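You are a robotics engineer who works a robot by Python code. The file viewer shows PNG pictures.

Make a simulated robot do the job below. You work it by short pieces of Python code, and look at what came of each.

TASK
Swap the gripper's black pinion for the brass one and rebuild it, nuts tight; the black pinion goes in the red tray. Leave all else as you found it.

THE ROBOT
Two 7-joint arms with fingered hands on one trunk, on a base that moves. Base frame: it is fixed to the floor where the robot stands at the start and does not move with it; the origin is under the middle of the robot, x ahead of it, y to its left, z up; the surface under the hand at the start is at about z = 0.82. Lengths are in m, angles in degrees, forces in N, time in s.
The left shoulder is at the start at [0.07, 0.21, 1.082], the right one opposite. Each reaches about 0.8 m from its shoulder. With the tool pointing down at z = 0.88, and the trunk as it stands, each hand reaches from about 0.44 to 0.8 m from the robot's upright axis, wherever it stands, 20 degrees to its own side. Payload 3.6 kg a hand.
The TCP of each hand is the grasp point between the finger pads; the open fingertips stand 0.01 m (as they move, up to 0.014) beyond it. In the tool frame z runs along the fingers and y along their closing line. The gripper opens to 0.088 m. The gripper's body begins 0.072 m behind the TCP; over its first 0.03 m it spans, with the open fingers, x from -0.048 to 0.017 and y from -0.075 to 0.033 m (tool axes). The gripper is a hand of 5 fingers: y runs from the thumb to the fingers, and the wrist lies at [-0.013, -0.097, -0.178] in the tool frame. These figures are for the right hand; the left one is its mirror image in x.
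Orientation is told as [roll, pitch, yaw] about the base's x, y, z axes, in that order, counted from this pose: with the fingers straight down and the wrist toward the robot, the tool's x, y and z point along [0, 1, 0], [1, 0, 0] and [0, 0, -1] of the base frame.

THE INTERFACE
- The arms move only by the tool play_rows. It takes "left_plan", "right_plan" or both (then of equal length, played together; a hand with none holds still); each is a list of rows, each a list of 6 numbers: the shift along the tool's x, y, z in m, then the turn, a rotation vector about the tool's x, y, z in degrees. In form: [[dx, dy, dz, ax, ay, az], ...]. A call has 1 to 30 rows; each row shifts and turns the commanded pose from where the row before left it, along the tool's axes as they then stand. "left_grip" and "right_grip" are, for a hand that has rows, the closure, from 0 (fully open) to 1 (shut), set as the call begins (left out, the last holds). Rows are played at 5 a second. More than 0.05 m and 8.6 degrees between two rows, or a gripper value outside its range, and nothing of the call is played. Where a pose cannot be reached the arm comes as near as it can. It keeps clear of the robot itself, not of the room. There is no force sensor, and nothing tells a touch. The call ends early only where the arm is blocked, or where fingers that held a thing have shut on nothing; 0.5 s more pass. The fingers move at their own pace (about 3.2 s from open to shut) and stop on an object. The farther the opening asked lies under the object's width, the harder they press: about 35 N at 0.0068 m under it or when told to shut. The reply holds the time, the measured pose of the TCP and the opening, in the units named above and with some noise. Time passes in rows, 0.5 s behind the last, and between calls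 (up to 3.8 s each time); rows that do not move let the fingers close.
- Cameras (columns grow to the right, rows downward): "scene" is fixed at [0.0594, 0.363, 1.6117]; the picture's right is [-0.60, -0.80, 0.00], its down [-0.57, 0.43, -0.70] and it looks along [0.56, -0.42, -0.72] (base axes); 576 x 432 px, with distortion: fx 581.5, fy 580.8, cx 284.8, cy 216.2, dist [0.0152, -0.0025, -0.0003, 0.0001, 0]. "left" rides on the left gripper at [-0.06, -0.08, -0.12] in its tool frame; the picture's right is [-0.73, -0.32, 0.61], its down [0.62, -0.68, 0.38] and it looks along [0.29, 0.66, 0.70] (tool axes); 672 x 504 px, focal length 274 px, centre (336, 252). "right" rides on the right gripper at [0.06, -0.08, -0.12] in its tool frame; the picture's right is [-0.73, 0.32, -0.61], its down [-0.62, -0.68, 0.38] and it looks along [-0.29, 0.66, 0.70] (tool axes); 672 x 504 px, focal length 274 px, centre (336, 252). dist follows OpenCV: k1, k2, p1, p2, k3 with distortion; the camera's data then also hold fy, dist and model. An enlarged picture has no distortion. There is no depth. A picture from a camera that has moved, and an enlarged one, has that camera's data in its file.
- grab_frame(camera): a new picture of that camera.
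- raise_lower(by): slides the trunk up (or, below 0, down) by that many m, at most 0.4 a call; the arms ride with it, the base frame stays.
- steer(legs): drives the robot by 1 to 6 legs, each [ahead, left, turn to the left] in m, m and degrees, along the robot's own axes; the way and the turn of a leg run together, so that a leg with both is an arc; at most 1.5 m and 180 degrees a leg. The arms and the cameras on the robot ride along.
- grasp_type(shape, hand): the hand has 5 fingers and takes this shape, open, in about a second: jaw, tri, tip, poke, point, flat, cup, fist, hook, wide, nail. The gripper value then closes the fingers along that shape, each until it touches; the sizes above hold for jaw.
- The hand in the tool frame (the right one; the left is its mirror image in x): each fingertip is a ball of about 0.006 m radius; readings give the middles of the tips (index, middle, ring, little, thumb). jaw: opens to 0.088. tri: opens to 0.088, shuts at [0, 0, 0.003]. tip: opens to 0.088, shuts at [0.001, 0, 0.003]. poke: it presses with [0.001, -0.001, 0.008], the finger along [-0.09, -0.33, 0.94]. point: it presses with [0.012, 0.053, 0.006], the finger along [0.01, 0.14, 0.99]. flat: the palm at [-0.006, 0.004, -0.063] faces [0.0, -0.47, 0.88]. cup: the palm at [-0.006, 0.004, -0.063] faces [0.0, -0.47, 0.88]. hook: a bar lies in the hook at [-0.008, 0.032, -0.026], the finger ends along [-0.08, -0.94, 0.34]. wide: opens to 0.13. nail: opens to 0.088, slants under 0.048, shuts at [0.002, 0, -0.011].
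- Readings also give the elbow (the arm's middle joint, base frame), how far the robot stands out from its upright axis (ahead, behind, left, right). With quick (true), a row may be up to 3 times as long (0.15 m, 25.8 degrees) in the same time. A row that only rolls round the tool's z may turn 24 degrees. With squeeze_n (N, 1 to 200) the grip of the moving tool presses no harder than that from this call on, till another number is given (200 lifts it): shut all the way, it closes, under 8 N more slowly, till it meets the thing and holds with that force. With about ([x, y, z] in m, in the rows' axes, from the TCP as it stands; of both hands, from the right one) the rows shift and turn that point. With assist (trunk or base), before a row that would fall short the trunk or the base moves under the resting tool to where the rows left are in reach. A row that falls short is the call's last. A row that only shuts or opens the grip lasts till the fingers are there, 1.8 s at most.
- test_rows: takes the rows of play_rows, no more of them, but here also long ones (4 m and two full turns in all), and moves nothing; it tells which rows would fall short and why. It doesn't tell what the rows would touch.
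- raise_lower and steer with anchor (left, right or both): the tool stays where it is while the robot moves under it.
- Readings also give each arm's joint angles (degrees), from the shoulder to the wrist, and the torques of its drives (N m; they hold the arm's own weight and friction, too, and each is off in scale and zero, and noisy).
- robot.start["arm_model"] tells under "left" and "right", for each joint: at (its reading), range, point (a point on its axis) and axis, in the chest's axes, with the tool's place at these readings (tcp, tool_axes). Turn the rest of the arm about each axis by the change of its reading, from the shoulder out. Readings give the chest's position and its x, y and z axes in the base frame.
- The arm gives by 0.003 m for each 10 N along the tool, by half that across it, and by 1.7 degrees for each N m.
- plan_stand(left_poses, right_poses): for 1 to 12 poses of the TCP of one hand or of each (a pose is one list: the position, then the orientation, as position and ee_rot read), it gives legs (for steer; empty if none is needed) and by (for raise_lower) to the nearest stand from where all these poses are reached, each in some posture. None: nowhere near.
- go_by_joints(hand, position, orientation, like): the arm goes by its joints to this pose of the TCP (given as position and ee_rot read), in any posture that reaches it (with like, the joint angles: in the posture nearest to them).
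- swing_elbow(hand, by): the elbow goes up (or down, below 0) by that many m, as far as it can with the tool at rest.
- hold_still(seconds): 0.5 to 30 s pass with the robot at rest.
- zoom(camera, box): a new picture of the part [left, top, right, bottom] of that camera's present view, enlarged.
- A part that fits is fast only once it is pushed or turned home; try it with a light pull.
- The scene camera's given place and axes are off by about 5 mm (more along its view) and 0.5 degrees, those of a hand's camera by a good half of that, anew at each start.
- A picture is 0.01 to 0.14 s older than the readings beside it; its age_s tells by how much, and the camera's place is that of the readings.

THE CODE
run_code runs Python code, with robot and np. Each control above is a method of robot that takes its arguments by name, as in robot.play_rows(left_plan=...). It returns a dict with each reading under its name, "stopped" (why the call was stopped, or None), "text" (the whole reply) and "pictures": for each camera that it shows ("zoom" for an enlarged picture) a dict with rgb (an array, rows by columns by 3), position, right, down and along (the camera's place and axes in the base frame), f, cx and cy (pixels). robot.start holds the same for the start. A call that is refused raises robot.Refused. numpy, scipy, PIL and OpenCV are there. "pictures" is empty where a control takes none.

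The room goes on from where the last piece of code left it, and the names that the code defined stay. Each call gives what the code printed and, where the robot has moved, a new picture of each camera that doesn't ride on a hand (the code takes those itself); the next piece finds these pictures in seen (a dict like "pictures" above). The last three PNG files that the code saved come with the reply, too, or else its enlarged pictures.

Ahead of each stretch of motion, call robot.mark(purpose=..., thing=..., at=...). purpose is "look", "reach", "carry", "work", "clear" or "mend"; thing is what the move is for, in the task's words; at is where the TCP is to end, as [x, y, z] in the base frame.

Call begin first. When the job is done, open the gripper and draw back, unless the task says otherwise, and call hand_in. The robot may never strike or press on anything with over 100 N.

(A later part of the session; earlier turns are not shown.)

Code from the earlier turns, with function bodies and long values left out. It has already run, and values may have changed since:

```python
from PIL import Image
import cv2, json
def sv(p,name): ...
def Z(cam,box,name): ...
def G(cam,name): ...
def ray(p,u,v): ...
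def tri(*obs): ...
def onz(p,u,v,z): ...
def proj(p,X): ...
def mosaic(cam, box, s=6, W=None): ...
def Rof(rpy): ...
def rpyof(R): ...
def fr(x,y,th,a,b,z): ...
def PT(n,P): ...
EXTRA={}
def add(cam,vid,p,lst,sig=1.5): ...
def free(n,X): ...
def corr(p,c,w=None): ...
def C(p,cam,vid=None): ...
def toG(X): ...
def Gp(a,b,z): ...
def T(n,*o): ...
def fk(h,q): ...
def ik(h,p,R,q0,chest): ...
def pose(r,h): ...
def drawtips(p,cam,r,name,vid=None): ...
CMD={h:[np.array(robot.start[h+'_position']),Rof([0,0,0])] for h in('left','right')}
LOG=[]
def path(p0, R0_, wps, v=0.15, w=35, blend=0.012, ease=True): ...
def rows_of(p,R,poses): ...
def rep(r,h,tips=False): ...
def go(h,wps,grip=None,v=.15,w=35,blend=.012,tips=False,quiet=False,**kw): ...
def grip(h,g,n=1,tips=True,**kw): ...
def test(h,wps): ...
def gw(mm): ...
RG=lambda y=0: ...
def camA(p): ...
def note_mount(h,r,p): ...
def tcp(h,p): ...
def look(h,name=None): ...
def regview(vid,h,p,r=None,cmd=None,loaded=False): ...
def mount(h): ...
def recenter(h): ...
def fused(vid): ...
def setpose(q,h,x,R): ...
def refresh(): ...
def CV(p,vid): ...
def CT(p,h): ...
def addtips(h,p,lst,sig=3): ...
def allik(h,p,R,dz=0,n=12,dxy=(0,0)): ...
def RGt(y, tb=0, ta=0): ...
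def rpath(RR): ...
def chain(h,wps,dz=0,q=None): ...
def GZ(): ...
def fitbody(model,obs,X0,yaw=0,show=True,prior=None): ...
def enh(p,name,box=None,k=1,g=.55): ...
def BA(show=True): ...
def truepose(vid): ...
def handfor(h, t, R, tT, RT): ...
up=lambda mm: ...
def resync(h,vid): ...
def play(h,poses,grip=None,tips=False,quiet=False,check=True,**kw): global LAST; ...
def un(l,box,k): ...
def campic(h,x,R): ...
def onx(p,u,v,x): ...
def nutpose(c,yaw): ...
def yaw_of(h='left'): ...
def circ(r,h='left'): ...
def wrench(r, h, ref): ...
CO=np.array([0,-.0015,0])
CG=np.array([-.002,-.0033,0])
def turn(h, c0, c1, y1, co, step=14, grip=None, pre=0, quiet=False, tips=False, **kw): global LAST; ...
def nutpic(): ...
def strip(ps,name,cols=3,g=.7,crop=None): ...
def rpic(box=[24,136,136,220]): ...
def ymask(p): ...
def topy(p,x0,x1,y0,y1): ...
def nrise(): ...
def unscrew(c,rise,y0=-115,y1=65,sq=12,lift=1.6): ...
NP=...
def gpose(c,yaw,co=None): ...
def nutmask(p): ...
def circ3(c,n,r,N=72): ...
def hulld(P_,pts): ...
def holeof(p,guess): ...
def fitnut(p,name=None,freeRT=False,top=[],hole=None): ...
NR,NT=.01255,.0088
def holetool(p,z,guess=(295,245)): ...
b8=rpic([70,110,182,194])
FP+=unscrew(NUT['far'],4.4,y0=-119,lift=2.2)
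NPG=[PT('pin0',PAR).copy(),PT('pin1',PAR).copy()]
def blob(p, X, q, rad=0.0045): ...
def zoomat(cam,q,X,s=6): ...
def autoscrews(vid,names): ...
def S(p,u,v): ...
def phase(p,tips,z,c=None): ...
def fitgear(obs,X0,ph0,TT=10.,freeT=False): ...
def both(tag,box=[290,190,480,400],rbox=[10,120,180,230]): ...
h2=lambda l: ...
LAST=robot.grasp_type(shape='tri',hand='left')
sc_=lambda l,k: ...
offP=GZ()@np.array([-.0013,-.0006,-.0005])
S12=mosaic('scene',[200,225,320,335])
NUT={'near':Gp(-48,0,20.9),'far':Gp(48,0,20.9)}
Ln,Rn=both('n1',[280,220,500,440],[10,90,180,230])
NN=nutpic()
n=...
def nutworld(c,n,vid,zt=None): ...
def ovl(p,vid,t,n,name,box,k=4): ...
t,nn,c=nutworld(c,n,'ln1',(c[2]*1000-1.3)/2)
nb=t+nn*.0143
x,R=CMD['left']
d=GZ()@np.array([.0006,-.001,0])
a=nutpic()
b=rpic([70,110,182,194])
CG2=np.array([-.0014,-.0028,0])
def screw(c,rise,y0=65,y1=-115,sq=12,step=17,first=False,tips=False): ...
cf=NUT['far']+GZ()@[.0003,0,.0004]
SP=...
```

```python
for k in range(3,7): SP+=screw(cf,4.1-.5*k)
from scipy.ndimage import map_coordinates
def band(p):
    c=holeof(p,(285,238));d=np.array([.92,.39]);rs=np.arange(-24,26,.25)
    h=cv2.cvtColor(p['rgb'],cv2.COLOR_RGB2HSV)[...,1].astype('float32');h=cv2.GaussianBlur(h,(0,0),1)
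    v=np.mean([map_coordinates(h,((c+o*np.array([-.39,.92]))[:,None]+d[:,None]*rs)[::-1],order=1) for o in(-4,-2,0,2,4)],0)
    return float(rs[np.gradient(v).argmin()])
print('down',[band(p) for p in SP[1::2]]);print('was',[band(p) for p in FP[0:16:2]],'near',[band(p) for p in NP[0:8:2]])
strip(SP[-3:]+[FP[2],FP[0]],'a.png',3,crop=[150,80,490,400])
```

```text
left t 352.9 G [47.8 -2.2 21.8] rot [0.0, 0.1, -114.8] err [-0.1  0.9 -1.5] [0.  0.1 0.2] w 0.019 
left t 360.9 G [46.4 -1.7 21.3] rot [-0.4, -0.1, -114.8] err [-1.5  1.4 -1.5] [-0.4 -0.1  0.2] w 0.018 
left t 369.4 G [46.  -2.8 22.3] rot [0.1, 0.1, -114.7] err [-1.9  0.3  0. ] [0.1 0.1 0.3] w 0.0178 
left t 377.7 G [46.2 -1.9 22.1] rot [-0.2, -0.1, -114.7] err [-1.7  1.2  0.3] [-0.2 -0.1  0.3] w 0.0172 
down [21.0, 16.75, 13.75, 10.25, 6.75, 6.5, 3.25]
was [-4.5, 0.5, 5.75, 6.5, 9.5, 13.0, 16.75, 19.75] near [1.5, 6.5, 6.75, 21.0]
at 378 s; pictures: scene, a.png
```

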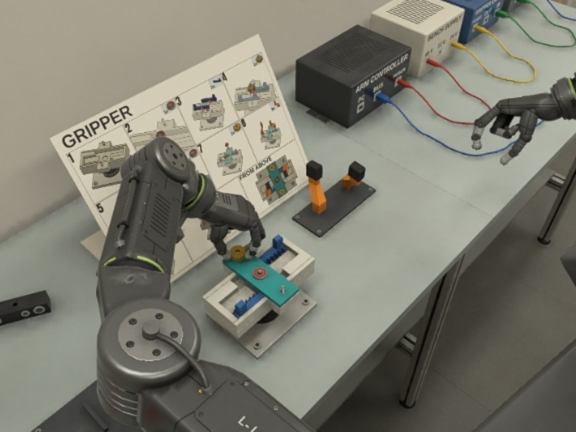

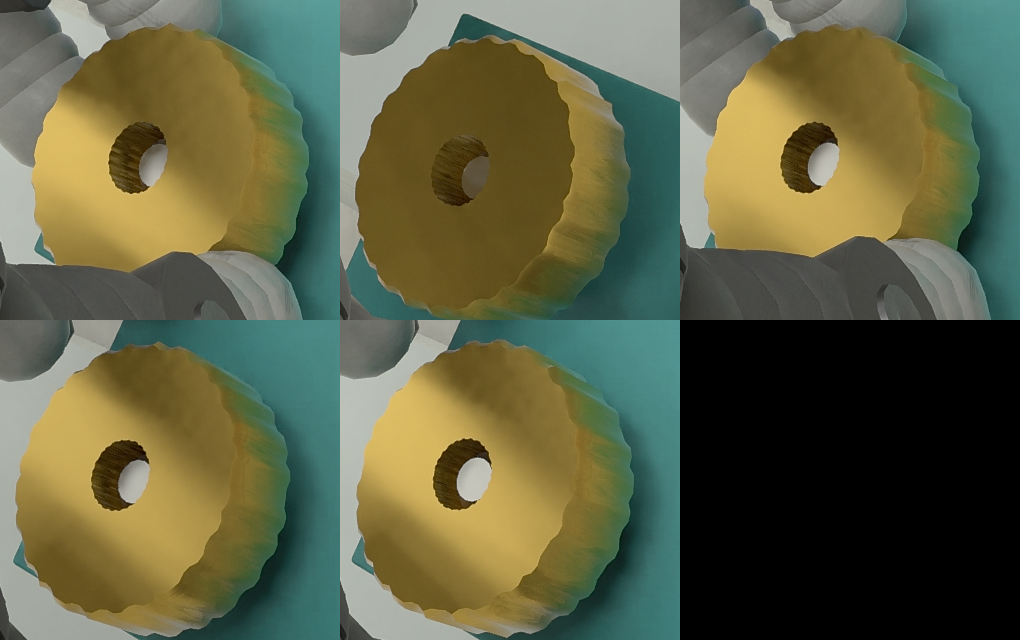

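```python
def knurl(p,zt=-1.3,N=24,spec=False):
    q=CT(p,'left');m=nutmask(p);ct=max(cv2.findContours(m,cv2.RETR_EXTERNAL,cv2.CHAIN_APPROX_NONE)[0],key=len)[:,0].astype(float)
    hc=holeof(p,[ct[:,0].min()+104,ct[:,1].min()+134])
    def bp(u,v): o,d=ray(q,u,v);return (o+d*(zt/1e3-o[2])/d[2])[:2]*1000
    c=bp(*hc);rel=ct-hc;ia=np.degrees(np.arctan2(rel[:,1],rel[:,0]))%360;sel=(ia>148)&(ia<280)
    P_=np.array([bp(*u) for u in ct[sel]])-c;an=np.unwrap(np.arctan2(P_[:,1],P_[:,0]));r_=np.linalg.norm(P_,axis=1)
    def fit(N):
        A=np.c_[np.ones_like(an),np.cos(an),np.sin(an),np.cos(2*an),np.sin(2*an),np.cos(N*an),np.sin(N*an)];s=np.linalg.lstsq(A,r_,rcond=None)[0];return np.hypot(*s[-2:]),np.degrees(np.arctan2(s[-1],s[-2]))/N
    if spec: print([(n,round(fit(n)[0],3)) for n in(20,22,24,26,28)])
    a,ph=fit(N);return round(float(ph),1),round(float(a),2)
print(knurl(SP[-1],spec=True),knurl(FP[0],spec=True))
SP+=screw(cf,.6,sq=14,tips=True)
print([knurl(p) for p in SP[2:]]);print('start',knurl(FP[0]),knurl(FP[1]),band(SP[-1]))
strip([SP[-1],FP[0]],'a.png',2,crop=[150,80,490,400])
```

```text
[(20, np.float64(0.03)), (22, np.float64(0.117)), (24, np.float64(0.138)), (26, np.float64(0.02)), (28, np.float64(0.01))]
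[(20, np.float64(0.056)), (22, np.float64(0.047)), (24, np.float64(0.162)), (26, np.float64(0.08)), (28, np.float64(0.025))]
(6.6, 0.14) (-1.2, 0.16)
left t 385.9 G [47.5 -1.5 20.9] rot [-0.3, -0.2, -114.6] err [-0.4  1.6 -0.4] [-0.3 -0.2  0.4] w 0.0168 
  tips [[-8.1, 12.9, 2.7], [7.1, 14.7, 2.8], [21.3, -4.0, -55.4], [31.3, -4.2, -58.9], [-0.6, -17.6, 3.6]] 
  q [99.2, 21.4, -103.6, 57.8, 139.7, -80.7, -84.0] tq [17.89, -2.38, 6.1, -1.86, 0.85, 1.52, -0.23] elbow [0.3636, 0.2934, 1.1232] chest [0.0011, 0.0001, 1.082]
[(-0.1, 0.15), (-3.6, 0.16), (-3.7, 0.15), (-5.7, 0.16), (-4.6, 0.14), (-6.3, 0.15), (-6.1, 0.15), (-6.5, 0.14), (-3.5, 0.15), (-5.5, 0.14), (-5.3, 0.17), (6.6, 0.14), (7.0, 0.14), (4.8, 0.14)]
start (-1.2, 0.16) (-2.3, 0.17) -3.75
at 386 s; pictures: scene, a.png
```

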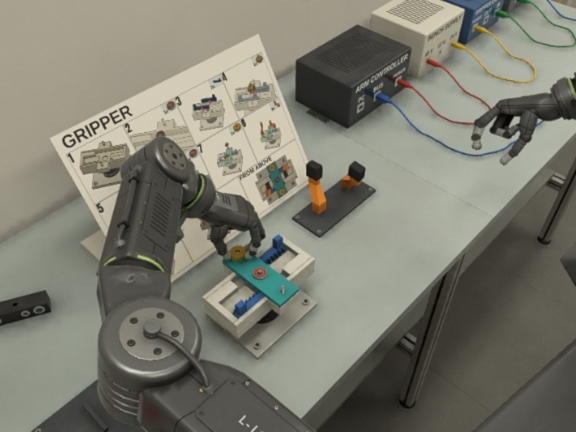

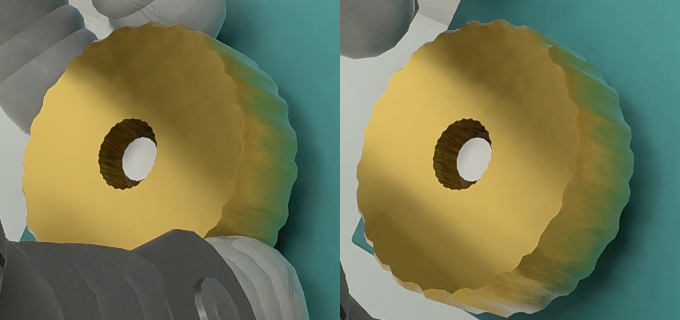

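```python
def tighten(c,y0,sq=32,nmax=13,fresh=True,st=7.5,need=2):
    if fresh:
        turn('left',c,c,y0,CO,step=20,grip=gw(39),pre=1,quiet=True)
        print('open',knurl(nutpic()));grip('left',1,1,tips=False,quiet=True,squeeze_n=sq)
    y=yaw_of();ph=knurl(nutpic())[0];yl=LAST['left_ee_rot'][2];tot=0;stall=0;pics=[]
    for i in range(nmax):
        y-=st
        if y<-120: break
        r=play('left',[gpose(c,y,CG)],quiet=True);p=nutpic();pics.append(p);k=knurl(p)[0]
        dy=yl-r['left_ee_rot'][2];yl=r['left_ee_rot'][2];slip=((ph-k)-dy/2+7.5)%15-7.5+dy/2;ph=k;tot+=dy-slip
        print(round(y,1),'nut',round(dy-slip,1),'sum',round(tot,1),'tq',r['left_joint torques'][4:],'tips',(np.array(r['left_fingertips'])[[0,1,4],:2]*1000).round(1).tolist(),'band',band(p))
        stall=stall+1 if dy-slip<1.8 else 0
        if stall>=need: break
    return pics
TP=tighten(cf,-5)
strip([TP[0],TP[-1],FP[0]],'a.png',3,crop=[100,20,520,460])
```

```text
open (-5.8, 0.17)
-12.5 nut 8.6 sum 8.6 tq [-1.46, 0.09, -0.04] tips [[-7.7, 10.8], [9.6, 10.2], [-0.3, -18.1]] band -3.75
-20.0 nut 7.1 sum 15.7 tq [-1.49, 0.14, -0.07] tips [[-7.7, 10.8], [7.6, 10.3], [-2.2, -17.9]] band -4.0
-27.5 nut 7.8 sum 23.5 tq [-1.34, 0.27, -0.09] tips [[-7.7, 10.8], [7.6, 10.3], [-0.9, -18.0]] band -3.75
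-35.0 nut 7.8 sum 31.3 tq [-1.17, 0.76, -0.09] tips [[-7.7, 10.8], [7.6, 10.3], [-0.9, -18.0]] band -4.25
-42.5 nut 10.9 sum 42.2 tq [-1.28, 0.98, -0.17] tips [[-8.8, 10.2], [8.2, 11.5], [0.9, -18.3]] band -4.25
-50.0 nut 7.5 sum 49.7 tq [-1.23, 1.33, -0.13] tips [[-8.8, 10.2], [8.2, 11.5], [0.9, -18.3]] band -4.25
-57.5 nut 5.6 sum 55.3 tq [-0.96, 1.35, -0.2] tips [[-8.6, 11.3], [8.2, 11.5], [0.9, -18.3]] band -4.5
-65.0 nut 6.3 sum 61.6 tq [-0.94, 1.7, -0.26] tips [[-8.6, 11.3], [8.2, 11.5], [-0.4, -18.6]] band -4.75
-72.5 nut 6.1 sum 67.7 tq [-0.6, 1.74, -0.26] tips [[-8.6, 11.3], [8.2, 11.5], [-1.0, -17.7]] band -4.75
-80.0 nut 4.6 sum 72.3 tq [-0.39, 1.69, -0.26] tips [[-8.6, 11.3], [8.0, 9.4], [-2.2, -18.2]] band -4.75
-87.5 nut 4.1 sum 76.4 tq [-0.04, 1.26, -0.25] tips [[-8.6, 11.3], [8.0, 9.4], [-3.3, -18.1]] band -5.5
-95.0 nut 5.7 sum 82.1 tq [-0.13, 1.05, -0.3] tips [[-7.2, 12.3], [6.5, 10.0], [-2.5, -17.8]] band -5.25
-102.5 nut 5.6 sum 87.7 tq [0.1, 1.24, -0.32] tips [[-7.1, 12.4], [8.0, 10.5], [-2.5, -17.8]] band -5.5
at 401 s; pictures: scene, a.png
```

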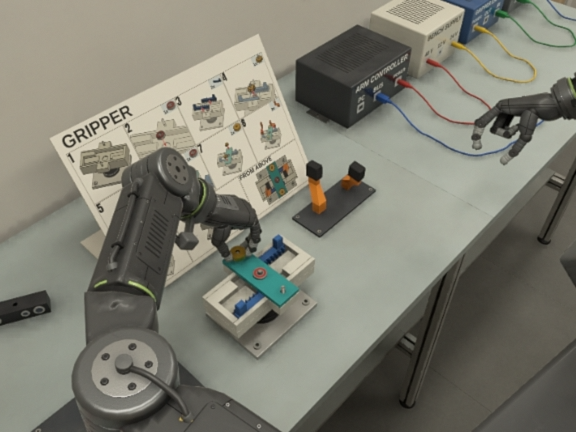

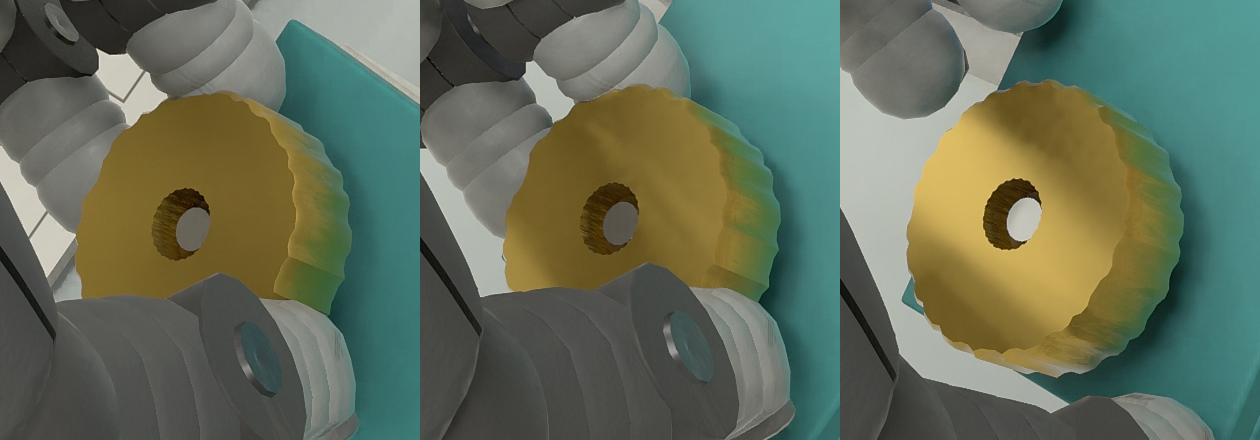

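```python
import inspect
print(toG(CMD['left'][0]), rpyof(CMD['left'][1]))
print(toG(cf), toG(NUT['far']), toG(NUT['near']), CO, CG, CG2, offP)
```

```text
[48.9 -3.8 21.3] [   0.     0.  -102.5]
[48.3 -0.  21.3] [48.  -0.  20.9] [-48.   -0.   20.9] [ 0.     -0.0015  0.    ] [-0.002  -0.0033  0.    ] [-0.0014 -0.0028  0.    ] [-0.00118466 -0.0008041  -0.0005    ]
at 401 s; pictures: none, as the robot has not moved
```

```python
robot.mark(purpose='work',thing='far nut',at=cf.tolist())
pics=tighten(cf,0,fresh=False,nmax=2)
strip(pics,'s.png') if len(pics) else None
```

```text
-110.0 nut 7.0 sum 7.0 tq [0.25, 1.46, -0.45] tips [[-7.1, 12.4], [9.0, 9.4], [-2.1, -18.2]] band -5.5
-117.5 nut 4.5 sum 11.5 tq [0.47, 1.26, -0.46] tips [[-7.1, 12.4], [9.0, 9.4], [-2.1, -18.2]] band -5.75
at 403 s; pictures: scene
```

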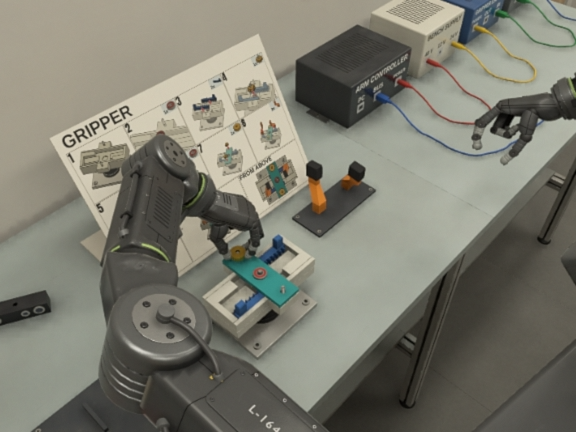

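```python
pics=tighten(cf,-40,nmax=9)
strip(pics[::2],'s.png')
```

```text
open (5.1, 0.17)
-47.5 nut -1.0 sum -1.0 tq [-0.81, 1.26, -0.05] tips [[-8.3, 12.1], [7.2, 10.8], [-3.0, -17.5]] band -5.25
-55.0 nut 1.1 sum 0.1 tq [-0.18, 1.09, -0.07] tips [[-7.6, 12.8], [6.9, 10.0], [-4.8, -17.9]] band -5.75
at 410 s; pictures: scene
```

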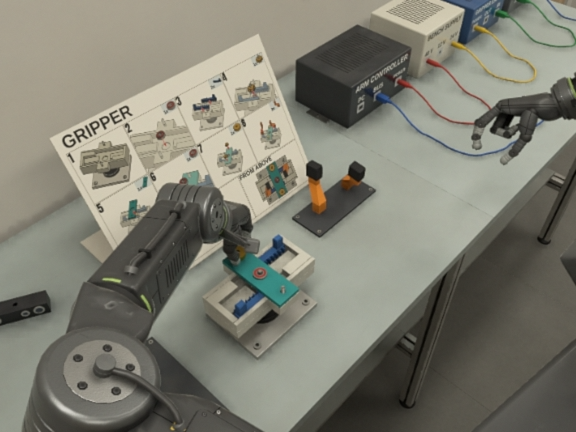

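```python
pics=tighten(cf,0,fresh=False,nmax=7,need=3)
strip(pics,'s.png')
```

```text
-62.5 nut 1.0 sum 1.0 tq [0.38, 0.25, -0.15] tips [[-7.6, 12.8], [6.2, 8.7], [-6.4, -17.7]] band 25.25
-70.0 nut 0.3 sum 1.3 tq [-0.16, 1.69, -0.3] tips [[-11.8, 11.7], [8.0, 8.5], [-6.7, -16.5]] band 8.25
-77.5 nut 5.8 sum 7.1 tq [0.46, 0.68, -0.23] tips [[-11.0, 11.9], [7.2, 8.9], [-6.7, -16.5]] band 23.5
-85.0 nut 2.8 sum 9.9 tq [-0.29, 1.07, -0.42] tips [[-10.1, 9.9], [6.1, 10.3], [-6.7, -16.5]] band -6.0
-92.5 nut 2.0 sum 11.9 tq [-0.33, 0.96, -0.49] tips [[-9.3, 11.2], [6.1, 10.3], [-9.1, -17.5]] band -5.25
-100.0 nut 5.9 sum 17.8 tq [-0.7, 1.79, -0.2] tips [[-6.1, 10.2], [6.8, 10.0], [-13.2, -12.5]] band -3.5
-107.5 nut 2.4 sum 20.2 tq [-0.8, 2.36, -0.29] tips [[-5.9, 10.4], [6.8, 10.0], [-14.0, -11.0]] band 7.0
at 415 s; pictures: scene
```

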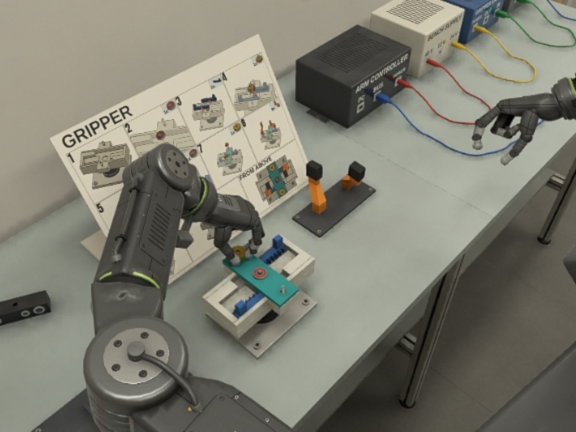

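View /tmp/s.png

```text
The path /tmp/s.png does not exist. Please provide a valid path.
```

```python
import os
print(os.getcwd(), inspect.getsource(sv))
strip(pics,os.path.abspath('s2.png'))
for i,(h,c,r) in enumerate(LOG):
    g=toG(c[0])
    if h=='left' and abs(abs(g[0])-48)<8 and abs(g[1])<8 and g[2]<30:
        print(i,g,round(rpyof(c[1])[2]),r['left_joint torques'][4:],r.get('left_opening'))
```

```text
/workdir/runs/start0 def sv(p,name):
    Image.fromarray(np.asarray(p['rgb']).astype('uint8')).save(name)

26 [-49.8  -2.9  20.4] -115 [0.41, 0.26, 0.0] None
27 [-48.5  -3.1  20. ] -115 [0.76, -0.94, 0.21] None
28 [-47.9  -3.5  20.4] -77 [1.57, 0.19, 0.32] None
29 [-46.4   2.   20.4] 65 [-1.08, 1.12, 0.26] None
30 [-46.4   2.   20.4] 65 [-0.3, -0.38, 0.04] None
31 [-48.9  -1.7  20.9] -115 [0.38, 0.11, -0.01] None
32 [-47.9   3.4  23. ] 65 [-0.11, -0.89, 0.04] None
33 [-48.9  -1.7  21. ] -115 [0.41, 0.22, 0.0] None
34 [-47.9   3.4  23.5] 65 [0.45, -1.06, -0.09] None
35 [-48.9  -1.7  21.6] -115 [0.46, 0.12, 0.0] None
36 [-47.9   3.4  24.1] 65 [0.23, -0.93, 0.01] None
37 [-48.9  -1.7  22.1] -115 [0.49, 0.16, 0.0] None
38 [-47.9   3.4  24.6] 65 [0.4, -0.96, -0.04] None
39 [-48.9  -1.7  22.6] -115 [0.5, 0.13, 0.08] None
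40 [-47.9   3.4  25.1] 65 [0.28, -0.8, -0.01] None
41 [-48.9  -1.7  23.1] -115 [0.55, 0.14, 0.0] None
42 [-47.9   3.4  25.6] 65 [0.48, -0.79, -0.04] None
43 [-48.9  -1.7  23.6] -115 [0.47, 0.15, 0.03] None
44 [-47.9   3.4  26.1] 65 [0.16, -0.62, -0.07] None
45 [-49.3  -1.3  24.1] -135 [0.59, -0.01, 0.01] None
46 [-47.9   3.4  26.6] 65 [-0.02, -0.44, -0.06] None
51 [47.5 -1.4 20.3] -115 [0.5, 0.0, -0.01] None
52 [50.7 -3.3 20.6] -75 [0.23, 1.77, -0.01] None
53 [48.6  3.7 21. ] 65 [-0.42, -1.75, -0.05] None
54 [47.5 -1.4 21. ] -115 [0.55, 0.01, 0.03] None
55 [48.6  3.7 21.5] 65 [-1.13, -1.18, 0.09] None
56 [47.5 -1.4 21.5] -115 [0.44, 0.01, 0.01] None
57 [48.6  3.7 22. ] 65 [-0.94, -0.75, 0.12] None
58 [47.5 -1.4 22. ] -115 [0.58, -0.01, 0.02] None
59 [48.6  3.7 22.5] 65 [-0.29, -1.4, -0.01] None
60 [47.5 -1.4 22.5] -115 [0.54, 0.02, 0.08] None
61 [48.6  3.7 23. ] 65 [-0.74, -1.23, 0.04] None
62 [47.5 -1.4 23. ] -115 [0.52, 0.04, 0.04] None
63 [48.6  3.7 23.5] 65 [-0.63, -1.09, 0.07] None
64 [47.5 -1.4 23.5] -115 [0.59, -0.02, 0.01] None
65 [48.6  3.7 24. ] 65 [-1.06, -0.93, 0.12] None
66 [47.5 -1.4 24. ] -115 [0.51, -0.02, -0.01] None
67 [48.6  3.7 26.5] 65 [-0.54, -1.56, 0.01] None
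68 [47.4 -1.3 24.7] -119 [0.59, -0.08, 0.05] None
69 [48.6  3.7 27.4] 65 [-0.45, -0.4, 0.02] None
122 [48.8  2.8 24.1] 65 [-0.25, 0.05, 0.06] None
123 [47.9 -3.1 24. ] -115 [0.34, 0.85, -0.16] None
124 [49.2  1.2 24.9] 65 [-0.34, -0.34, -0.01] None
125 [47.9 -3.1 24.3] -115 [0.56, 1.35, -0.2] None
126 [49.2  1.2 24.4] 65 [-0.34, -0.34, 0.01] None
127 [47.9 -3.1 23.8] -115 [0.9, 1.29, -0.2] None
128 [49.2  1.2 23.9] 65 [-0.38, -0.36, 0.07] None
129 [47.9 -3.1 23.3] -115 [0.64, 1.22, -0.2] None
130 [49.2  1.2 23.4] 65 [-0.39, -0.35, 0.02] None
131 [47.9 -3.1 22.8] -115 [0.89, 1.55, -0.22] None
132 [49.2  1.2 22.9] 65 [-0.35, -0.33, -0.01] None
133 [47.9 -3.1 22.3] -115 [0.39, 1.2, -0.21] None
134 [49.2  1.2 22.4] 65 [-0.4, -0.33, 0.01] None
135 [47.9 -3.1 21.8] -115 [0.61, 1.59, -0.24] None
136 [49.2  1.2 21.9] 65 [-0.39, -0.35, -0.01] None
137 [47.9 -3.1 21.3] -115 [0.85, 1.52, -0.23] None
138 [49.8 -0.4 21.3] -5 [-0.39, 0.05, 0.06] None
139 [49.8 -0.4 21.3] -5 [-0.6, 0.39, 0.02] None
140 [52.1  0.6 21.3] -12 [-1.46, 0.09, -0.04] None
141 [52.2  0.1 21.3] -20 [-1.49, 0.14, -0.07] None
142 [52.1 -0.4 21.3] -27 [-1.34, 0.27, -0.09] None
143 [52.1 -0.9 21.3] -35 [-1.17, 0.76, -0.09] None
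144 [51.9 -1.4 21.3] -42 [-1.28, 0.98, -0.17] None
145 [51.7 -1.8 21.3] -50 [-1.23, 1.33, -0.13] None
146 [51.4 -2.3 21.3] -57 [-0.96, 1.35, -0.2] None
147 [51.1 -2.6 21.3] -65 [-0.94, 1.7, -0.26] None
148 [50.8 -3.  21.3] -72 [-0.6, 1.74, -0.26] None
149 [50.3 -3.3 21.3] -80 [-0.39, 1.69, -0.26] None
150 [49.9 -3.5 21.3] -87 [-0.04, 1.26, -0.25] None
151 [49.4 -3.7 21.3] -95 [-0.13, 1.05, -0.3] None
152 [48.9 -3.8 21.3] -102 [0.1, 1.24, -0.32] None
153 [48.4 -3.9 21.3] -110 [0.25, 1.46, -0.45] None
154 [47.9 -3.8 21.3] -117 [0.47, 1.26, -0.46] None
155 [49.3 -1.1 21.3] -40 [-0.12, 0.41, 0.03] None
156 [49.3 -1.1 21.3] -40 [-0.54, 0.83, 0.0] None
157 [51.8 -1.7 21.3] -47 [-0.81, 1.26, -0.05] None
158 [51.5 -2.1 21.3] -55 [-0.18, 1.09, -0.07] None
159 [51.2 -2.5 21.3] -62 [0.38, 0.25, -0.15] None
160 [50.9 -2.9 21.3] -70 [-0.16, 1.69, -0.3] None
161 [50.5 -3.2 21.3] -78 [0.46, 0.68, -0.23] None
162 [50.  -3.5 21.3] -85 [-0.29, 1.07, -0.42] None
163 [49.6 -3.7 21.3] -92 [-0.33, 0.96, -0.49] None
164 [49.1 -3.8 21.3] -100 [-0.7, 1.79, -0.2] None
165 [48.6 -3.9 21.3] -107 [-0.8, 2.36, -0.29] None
at 415 s; pictures: none, as the robot has not moved
```

View /workdir/runs/start0/s2.png

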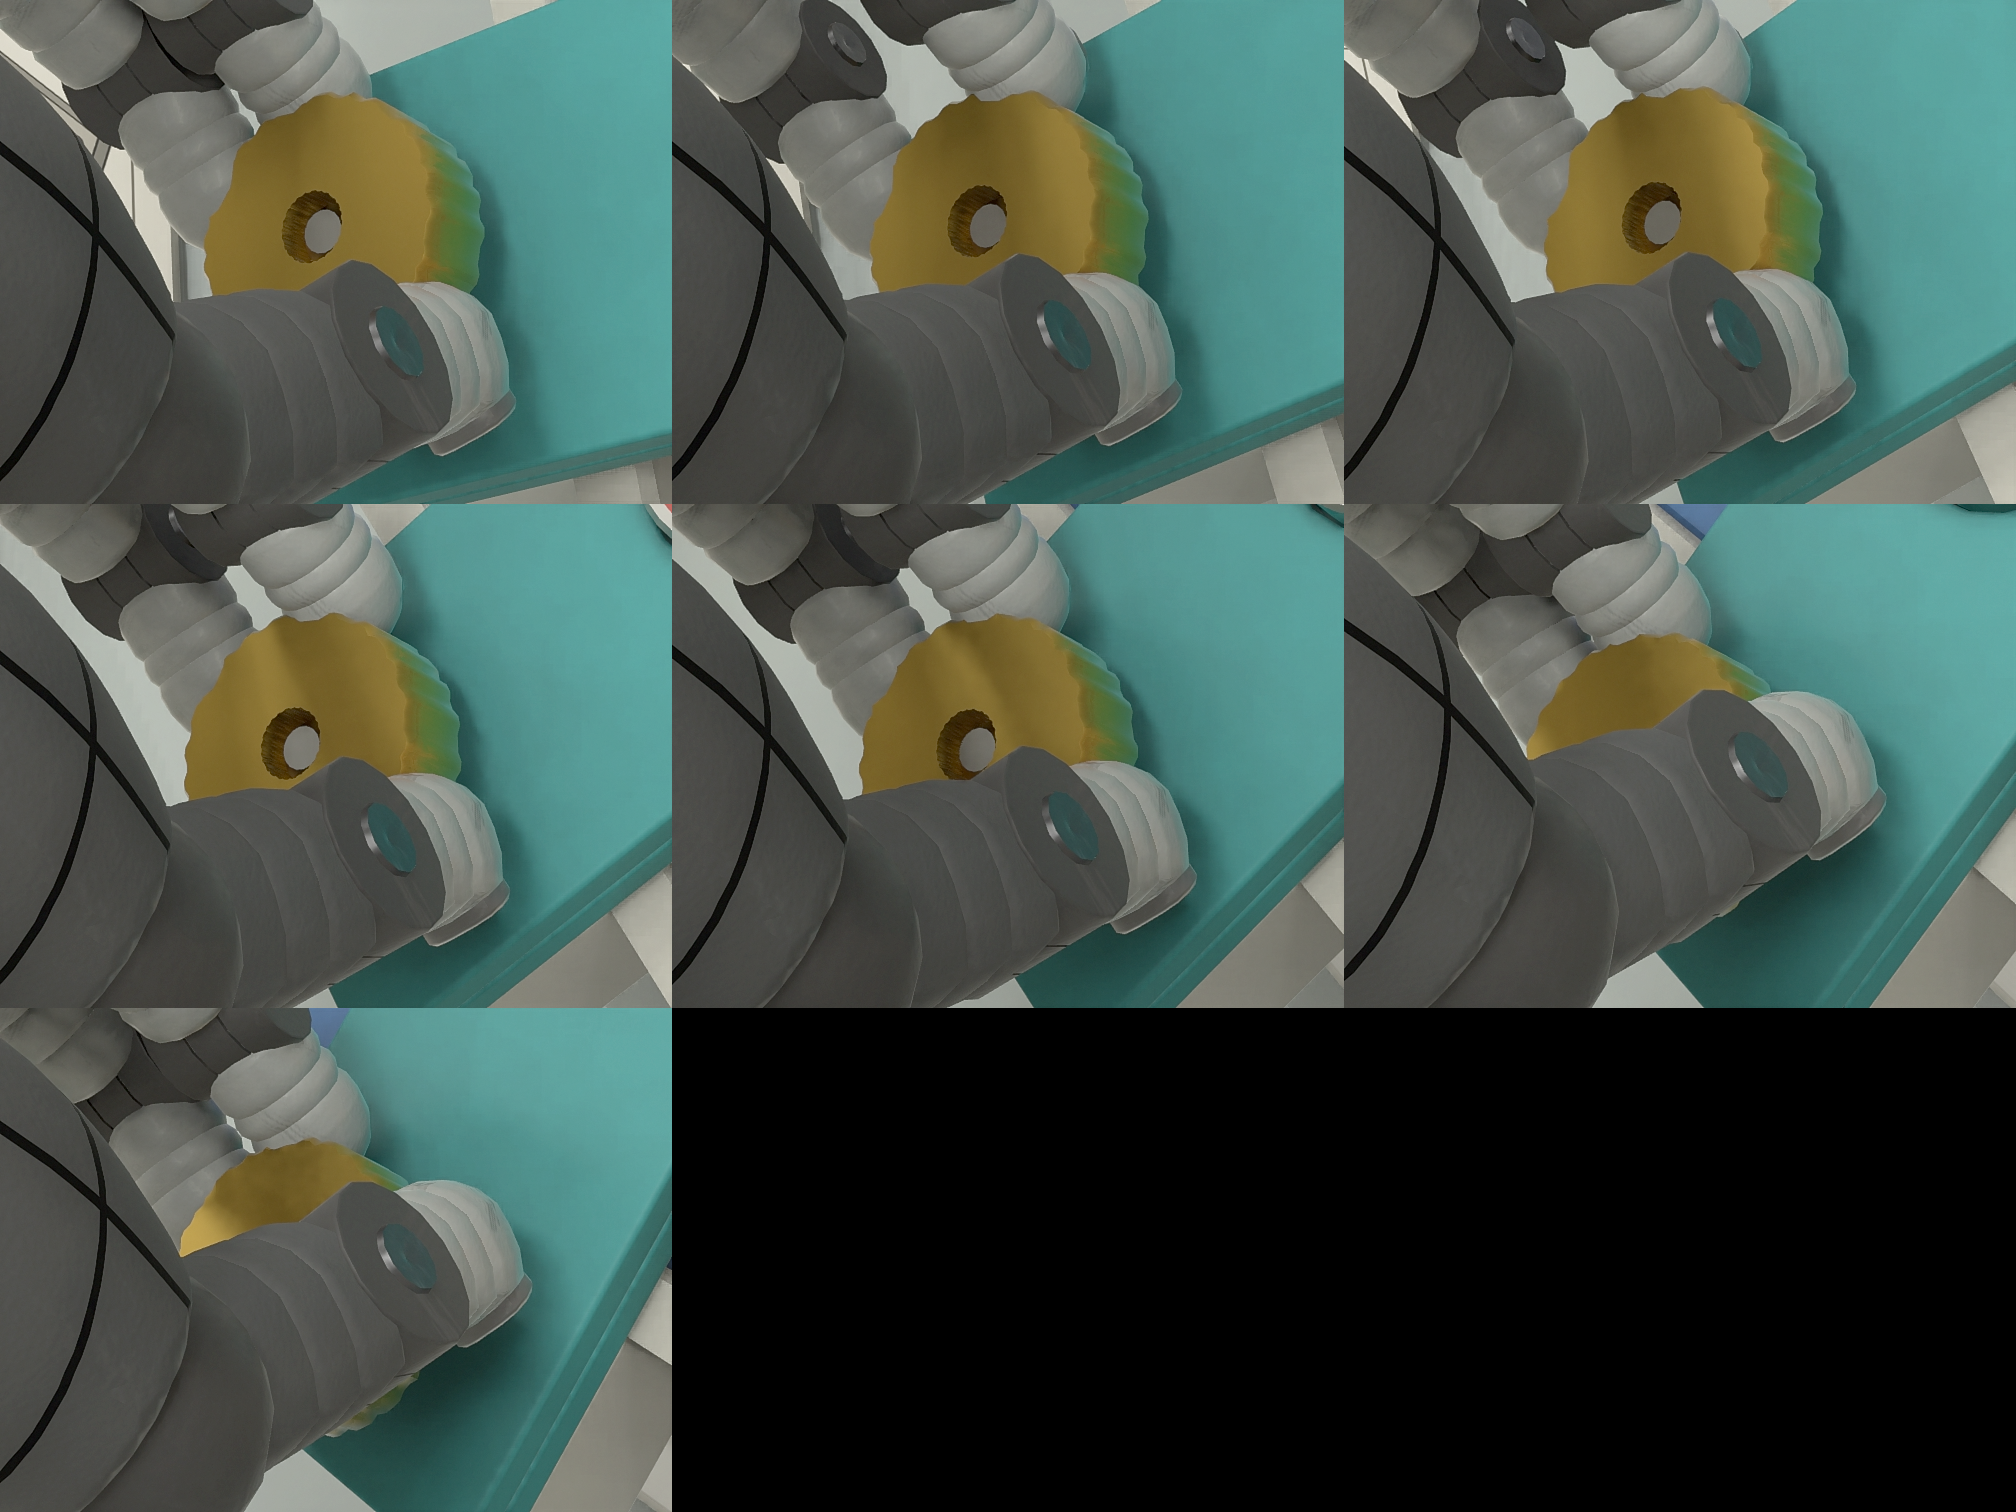

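```python
for i in list(range(46,52))+list(range(112,123)):
    h,c,r=LOG[i];print(i,h,toG(c[0]),rpyof(c[1]).round(1))
print(toG(NPG[0]),toG(NPG[1]) ,list(LAST.keys()))
```

```text
46 left [-47.9   3.4  26.6] [ 0.  0. 65.]
47 left [-47.9   3.4  39.6] [ 0.  0. 65.]
48 left [-46.5 331.3 -38.5] [0. 0. 0.]
49 left [-45.3 331.  -62.4] [0. 0. 0.]
50 left [-46.  330.5 -61.9] [0. 0. 0.]
51 left [47.5 -1.4 20.3] [   0.    0. -115.]
112 left [ 43.7 259.7 -58.2] [0.  0.  9.4]
113 left [-0.6 -1.6 31.2] [  0.    0.  -80.6]
114 left [ 1.2 -1.  13.1] [ -0.    0.1 -81. ]
115 left [ 1.2 -1.   5.3] [ -0.    0.1 -81. ]
116 left [ 1.2 -1.   5.3] [ -0.    0.1 -81. ]
117 left [ 1.2 -1.  29.3] [ -0.    0.1 -81. ]
118 left [-46.4 260.  -61.5] [0. 0. 0.]
119 left [-45.9 261.1 -61.5] [0. 0. 0.]
120 left [-45.9 261.1 -52.5] [0. 0. 0.]
121 left [48.2  3.8 42.9] [ 0.  0. 65.]
122 left [48.8  2.8 24.1] [ 0.  0. 65.]
[-49.2 259.6 -75.1] [-49.  329.5 -75.1] ['stopped', 'text', 'clock', 'left_position', 'left_ee_rot', 'left_width', 'left_shape', 'left_fingertips', 'left_joint angles', 'left_joint torques', 'left_elbow', 'right_position', 'right_ee_rot', 'right_width', 'right_shape', 'right_fingertips', 'right_joint angles', 'right_joint torques', 'right_elbow', "left joints allow a turn about the tool's z of", 'trunk travel left (down, up)', 'robot x, y, heading', 'stands out', 'chest position', 'chest axes', 'pictures']
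at 415 s; pictures: none, as the robot has not moved
```

```python
robot.mark(purpose='clear',thing='far nut',at=(CMD['left'][0]+up(30)).tolist())
grip('left',gw(39),1,quiet=True);pa=nutpic();print('band',band(pa))
tg=(LOG[119][1][0]+NPG[1]-NPG[0],Rof([0,0,0]));print(toG(tg[0]))
robot.mark(purpose='reach',thing='near nut',at=tg[0].tolist())
x,R=CMD['left']
go('left',[(x+up(30),R),(Gp(10,120,52),Rof([0,0,-55])),(tg[0]+up(30),tg[1]),tg],v=.2,w=38,tips=True)
pb=nutpic();print(holetool(pb,-1.3,(285,240)))
strip([pa,pb],'s.png',2)
```

```text
band -4.0
[-45.7 331.  -61.5]
left t 421.2 G [-46.9 332.5 -62.1] rot [0.0, 0.1, 0.1] err [-1.2  1.5 -0.6] [0.  0.1 0.1] w 0.04 
  tips [[-7.1, 25.7, 3.5], [6.8, 25.0, 3.3], [21.2, -6.3, -45.8], [29.5, -7.3, -52.1], [-0.4, -27.1, 2.4]] 
  q [116.5, 98.7, -125.7, 127.3, 59.1, -54.0, 38.4] tq [4.17, -4.52, 5.7, 0.85, -0.15, 0.47, 0.02] elbow [0.0575, 0.5164, 1.0573] chest [0.0007, 0.0003, 1.0818]
[-2.  -1.5 -1.3]
at 421 s; pictures: scene, s.png
```

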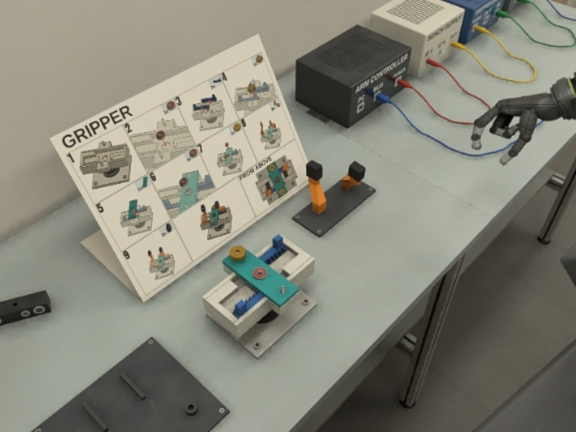

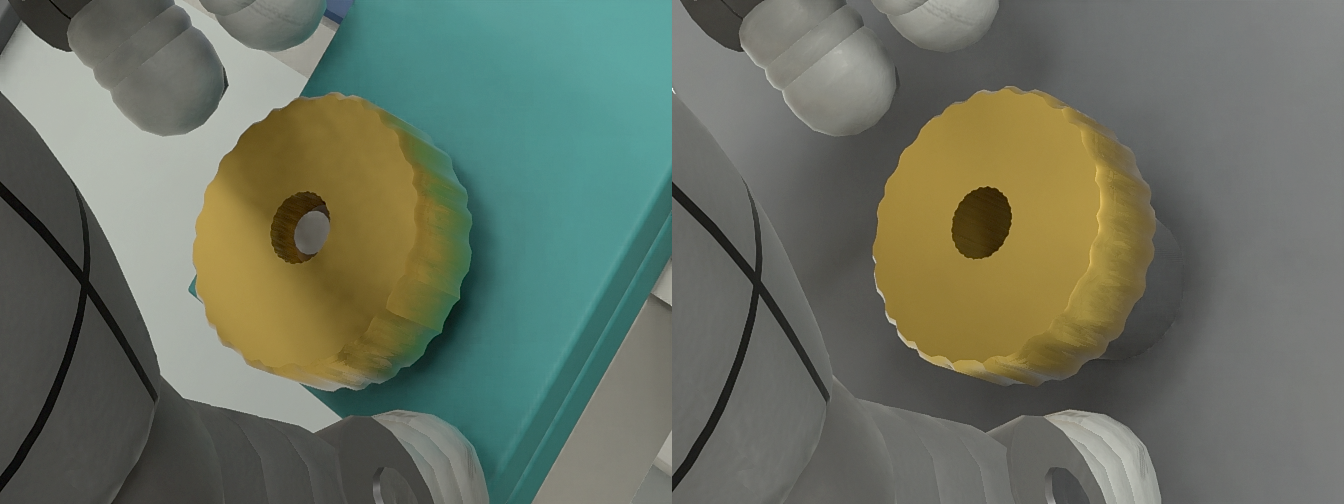

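```python
x,R=CMD['left'];x=x+R@np.array([-.0016,0,0])
play('left',[(x,R)]*4,grip=1,tips=True,squeeze_n=12)
pa=nutpic()
tg=gpose(NUT['near']+up(22),65,CG)
robot.mark(purpose='carry',thing='near nut',at=(tg[0]-up(18.8)).tolist())
go('left',[(x+up(9),R)],v=.03,tips=True)
pb=nutpic();strip([pa,pb],'s.png',2);fitnut(pb)
```

```text
left t 422.6 G [-46.  331.8 -62.1] rot [0.0, 0.1, 0.0] err [ 0.   2.4 -0.6] [0.  0.1 0. ] w 0.0194 
  tips [[-7.7, 12.9, 4.1], [7.0, 10.4, 4.0], [21.2, -6.3, -45.8], [29.5, -7.3, -52.1], [0.3, -22.8, 2.8]] 
  q [116.4, 98.3, -125.7, 127.3, 58.9, -53.9, 38.8] tq [4.3, -3.94, 5.3, 1.13, 0.01, 0.22, 0.0] elbow [0.0581, 0.5165, 1.0566] chest [0.001, 0.0004, 1.0818]
left t 423.9 G [-45.2 330.7 -52.3] rot [0.0, 0.1, 0.0] err [0.8 1.3 0.2] [ 0.   0.1 -0. ] w 0.018 
  tips [[-7.8, 11.3, 2.5], [7.5, 9.5, 2.5], [20.2, -6.7, -53.9], [30.1, -6.2, -58.8], [-0.3, -20.4, 1.5]] 
  q [116.8, 98.3, -124.3, 127.6, 60.4, -55.4, 38.2] tq [5.01, -4.35, 6.17, 0.99, -0.26, 0.38, 0.05] elbow [0.0578, 0.5187, 1.0587] chest [0.0008, 0.0004, 1.0818]
nut top (tool mm) [-2.88 -3.08 -1.65] axis lean x,y [ 6.3 -1.6] dR,dT [ 0. -0.] hole [305.1 241.3]
at 424 s; pictures: scene, s.png
```

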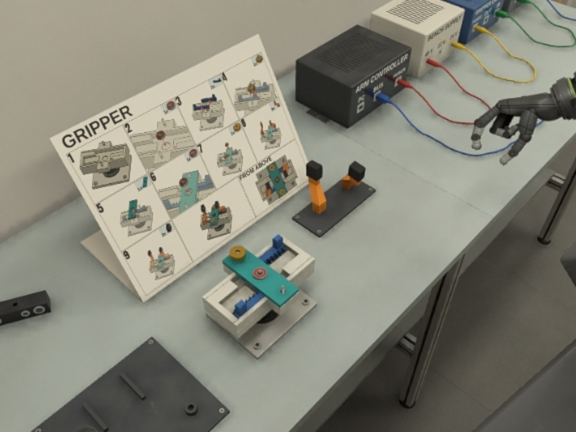

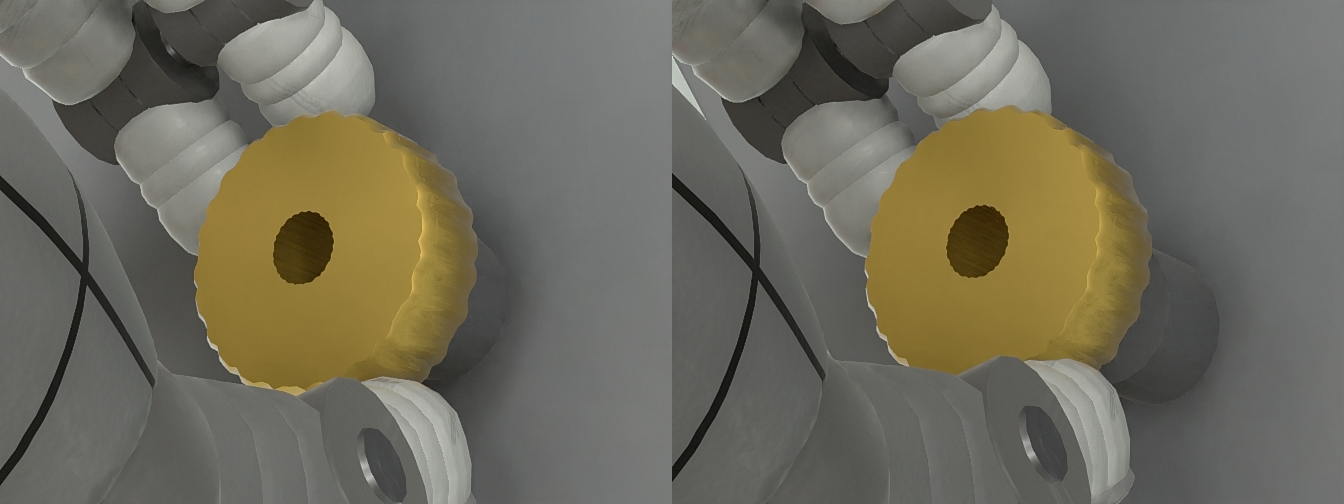

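```python
fitnut(pa)
x,R=CMD['left']
go('left',[(x+up(14),R),(Gp(-48,140,50),Rof([0,0,40])),(Gp(-48,30,52),Rof([0,0,62])),tg],v=.18,w=35,tips=True)
NN=nutpic();c,n=fitnut(NN,'n.png')
L_,R_=both('N2',[290,190,480,400],[0,90,180,230]);sv(L_,'l.png');sv(R_,'r.png')
```

```text
nut top (tool mm) [-2.27 -3.18 -1.38] axis lean x,y [ 3.9 -2.1] dR,dT [ 0. -0.] hole [302.7 247.6]
left t 426.9 G [-47.1   5.1  41.6] rot [0.2, 0.0, 65.0] err [ 0.7  1.3 -1.3] [ 0.2  0.  -0. ] w 0.0154 
  tips [[-6.9, 11.4, 4.5], [7.2, 9.7, 3.2], [21.1, -3.9, -55.8], [31.5, -3.3, -59.7], [-0.6, -19.7, 1.9]] 
  q [137.1, -0.2, -134.0, 102.2, 112.9, -78.5, 141.0] tq [11.9, 2.38, 2.73, -3.94, -0.35, -0.39, 0.04] elbow [0.2972, 0.188, 1.2928] chest [0.0023, -0.0023, 1.0822]
nut top (tool mm) [-2.67 -1.76 -0.8 ] axis lean x,y [ 5.9 -3.1] dR,dT [ 0. -0.] hole [303.9 233. ]
  cam-tcp [-44.6   5.5  41.9] [ 0.13 -0.08 64.96] mount [ -60.7  -77.9 -120.7]
at 427 s; pictures: scene, n.png, l.png, r.png
```

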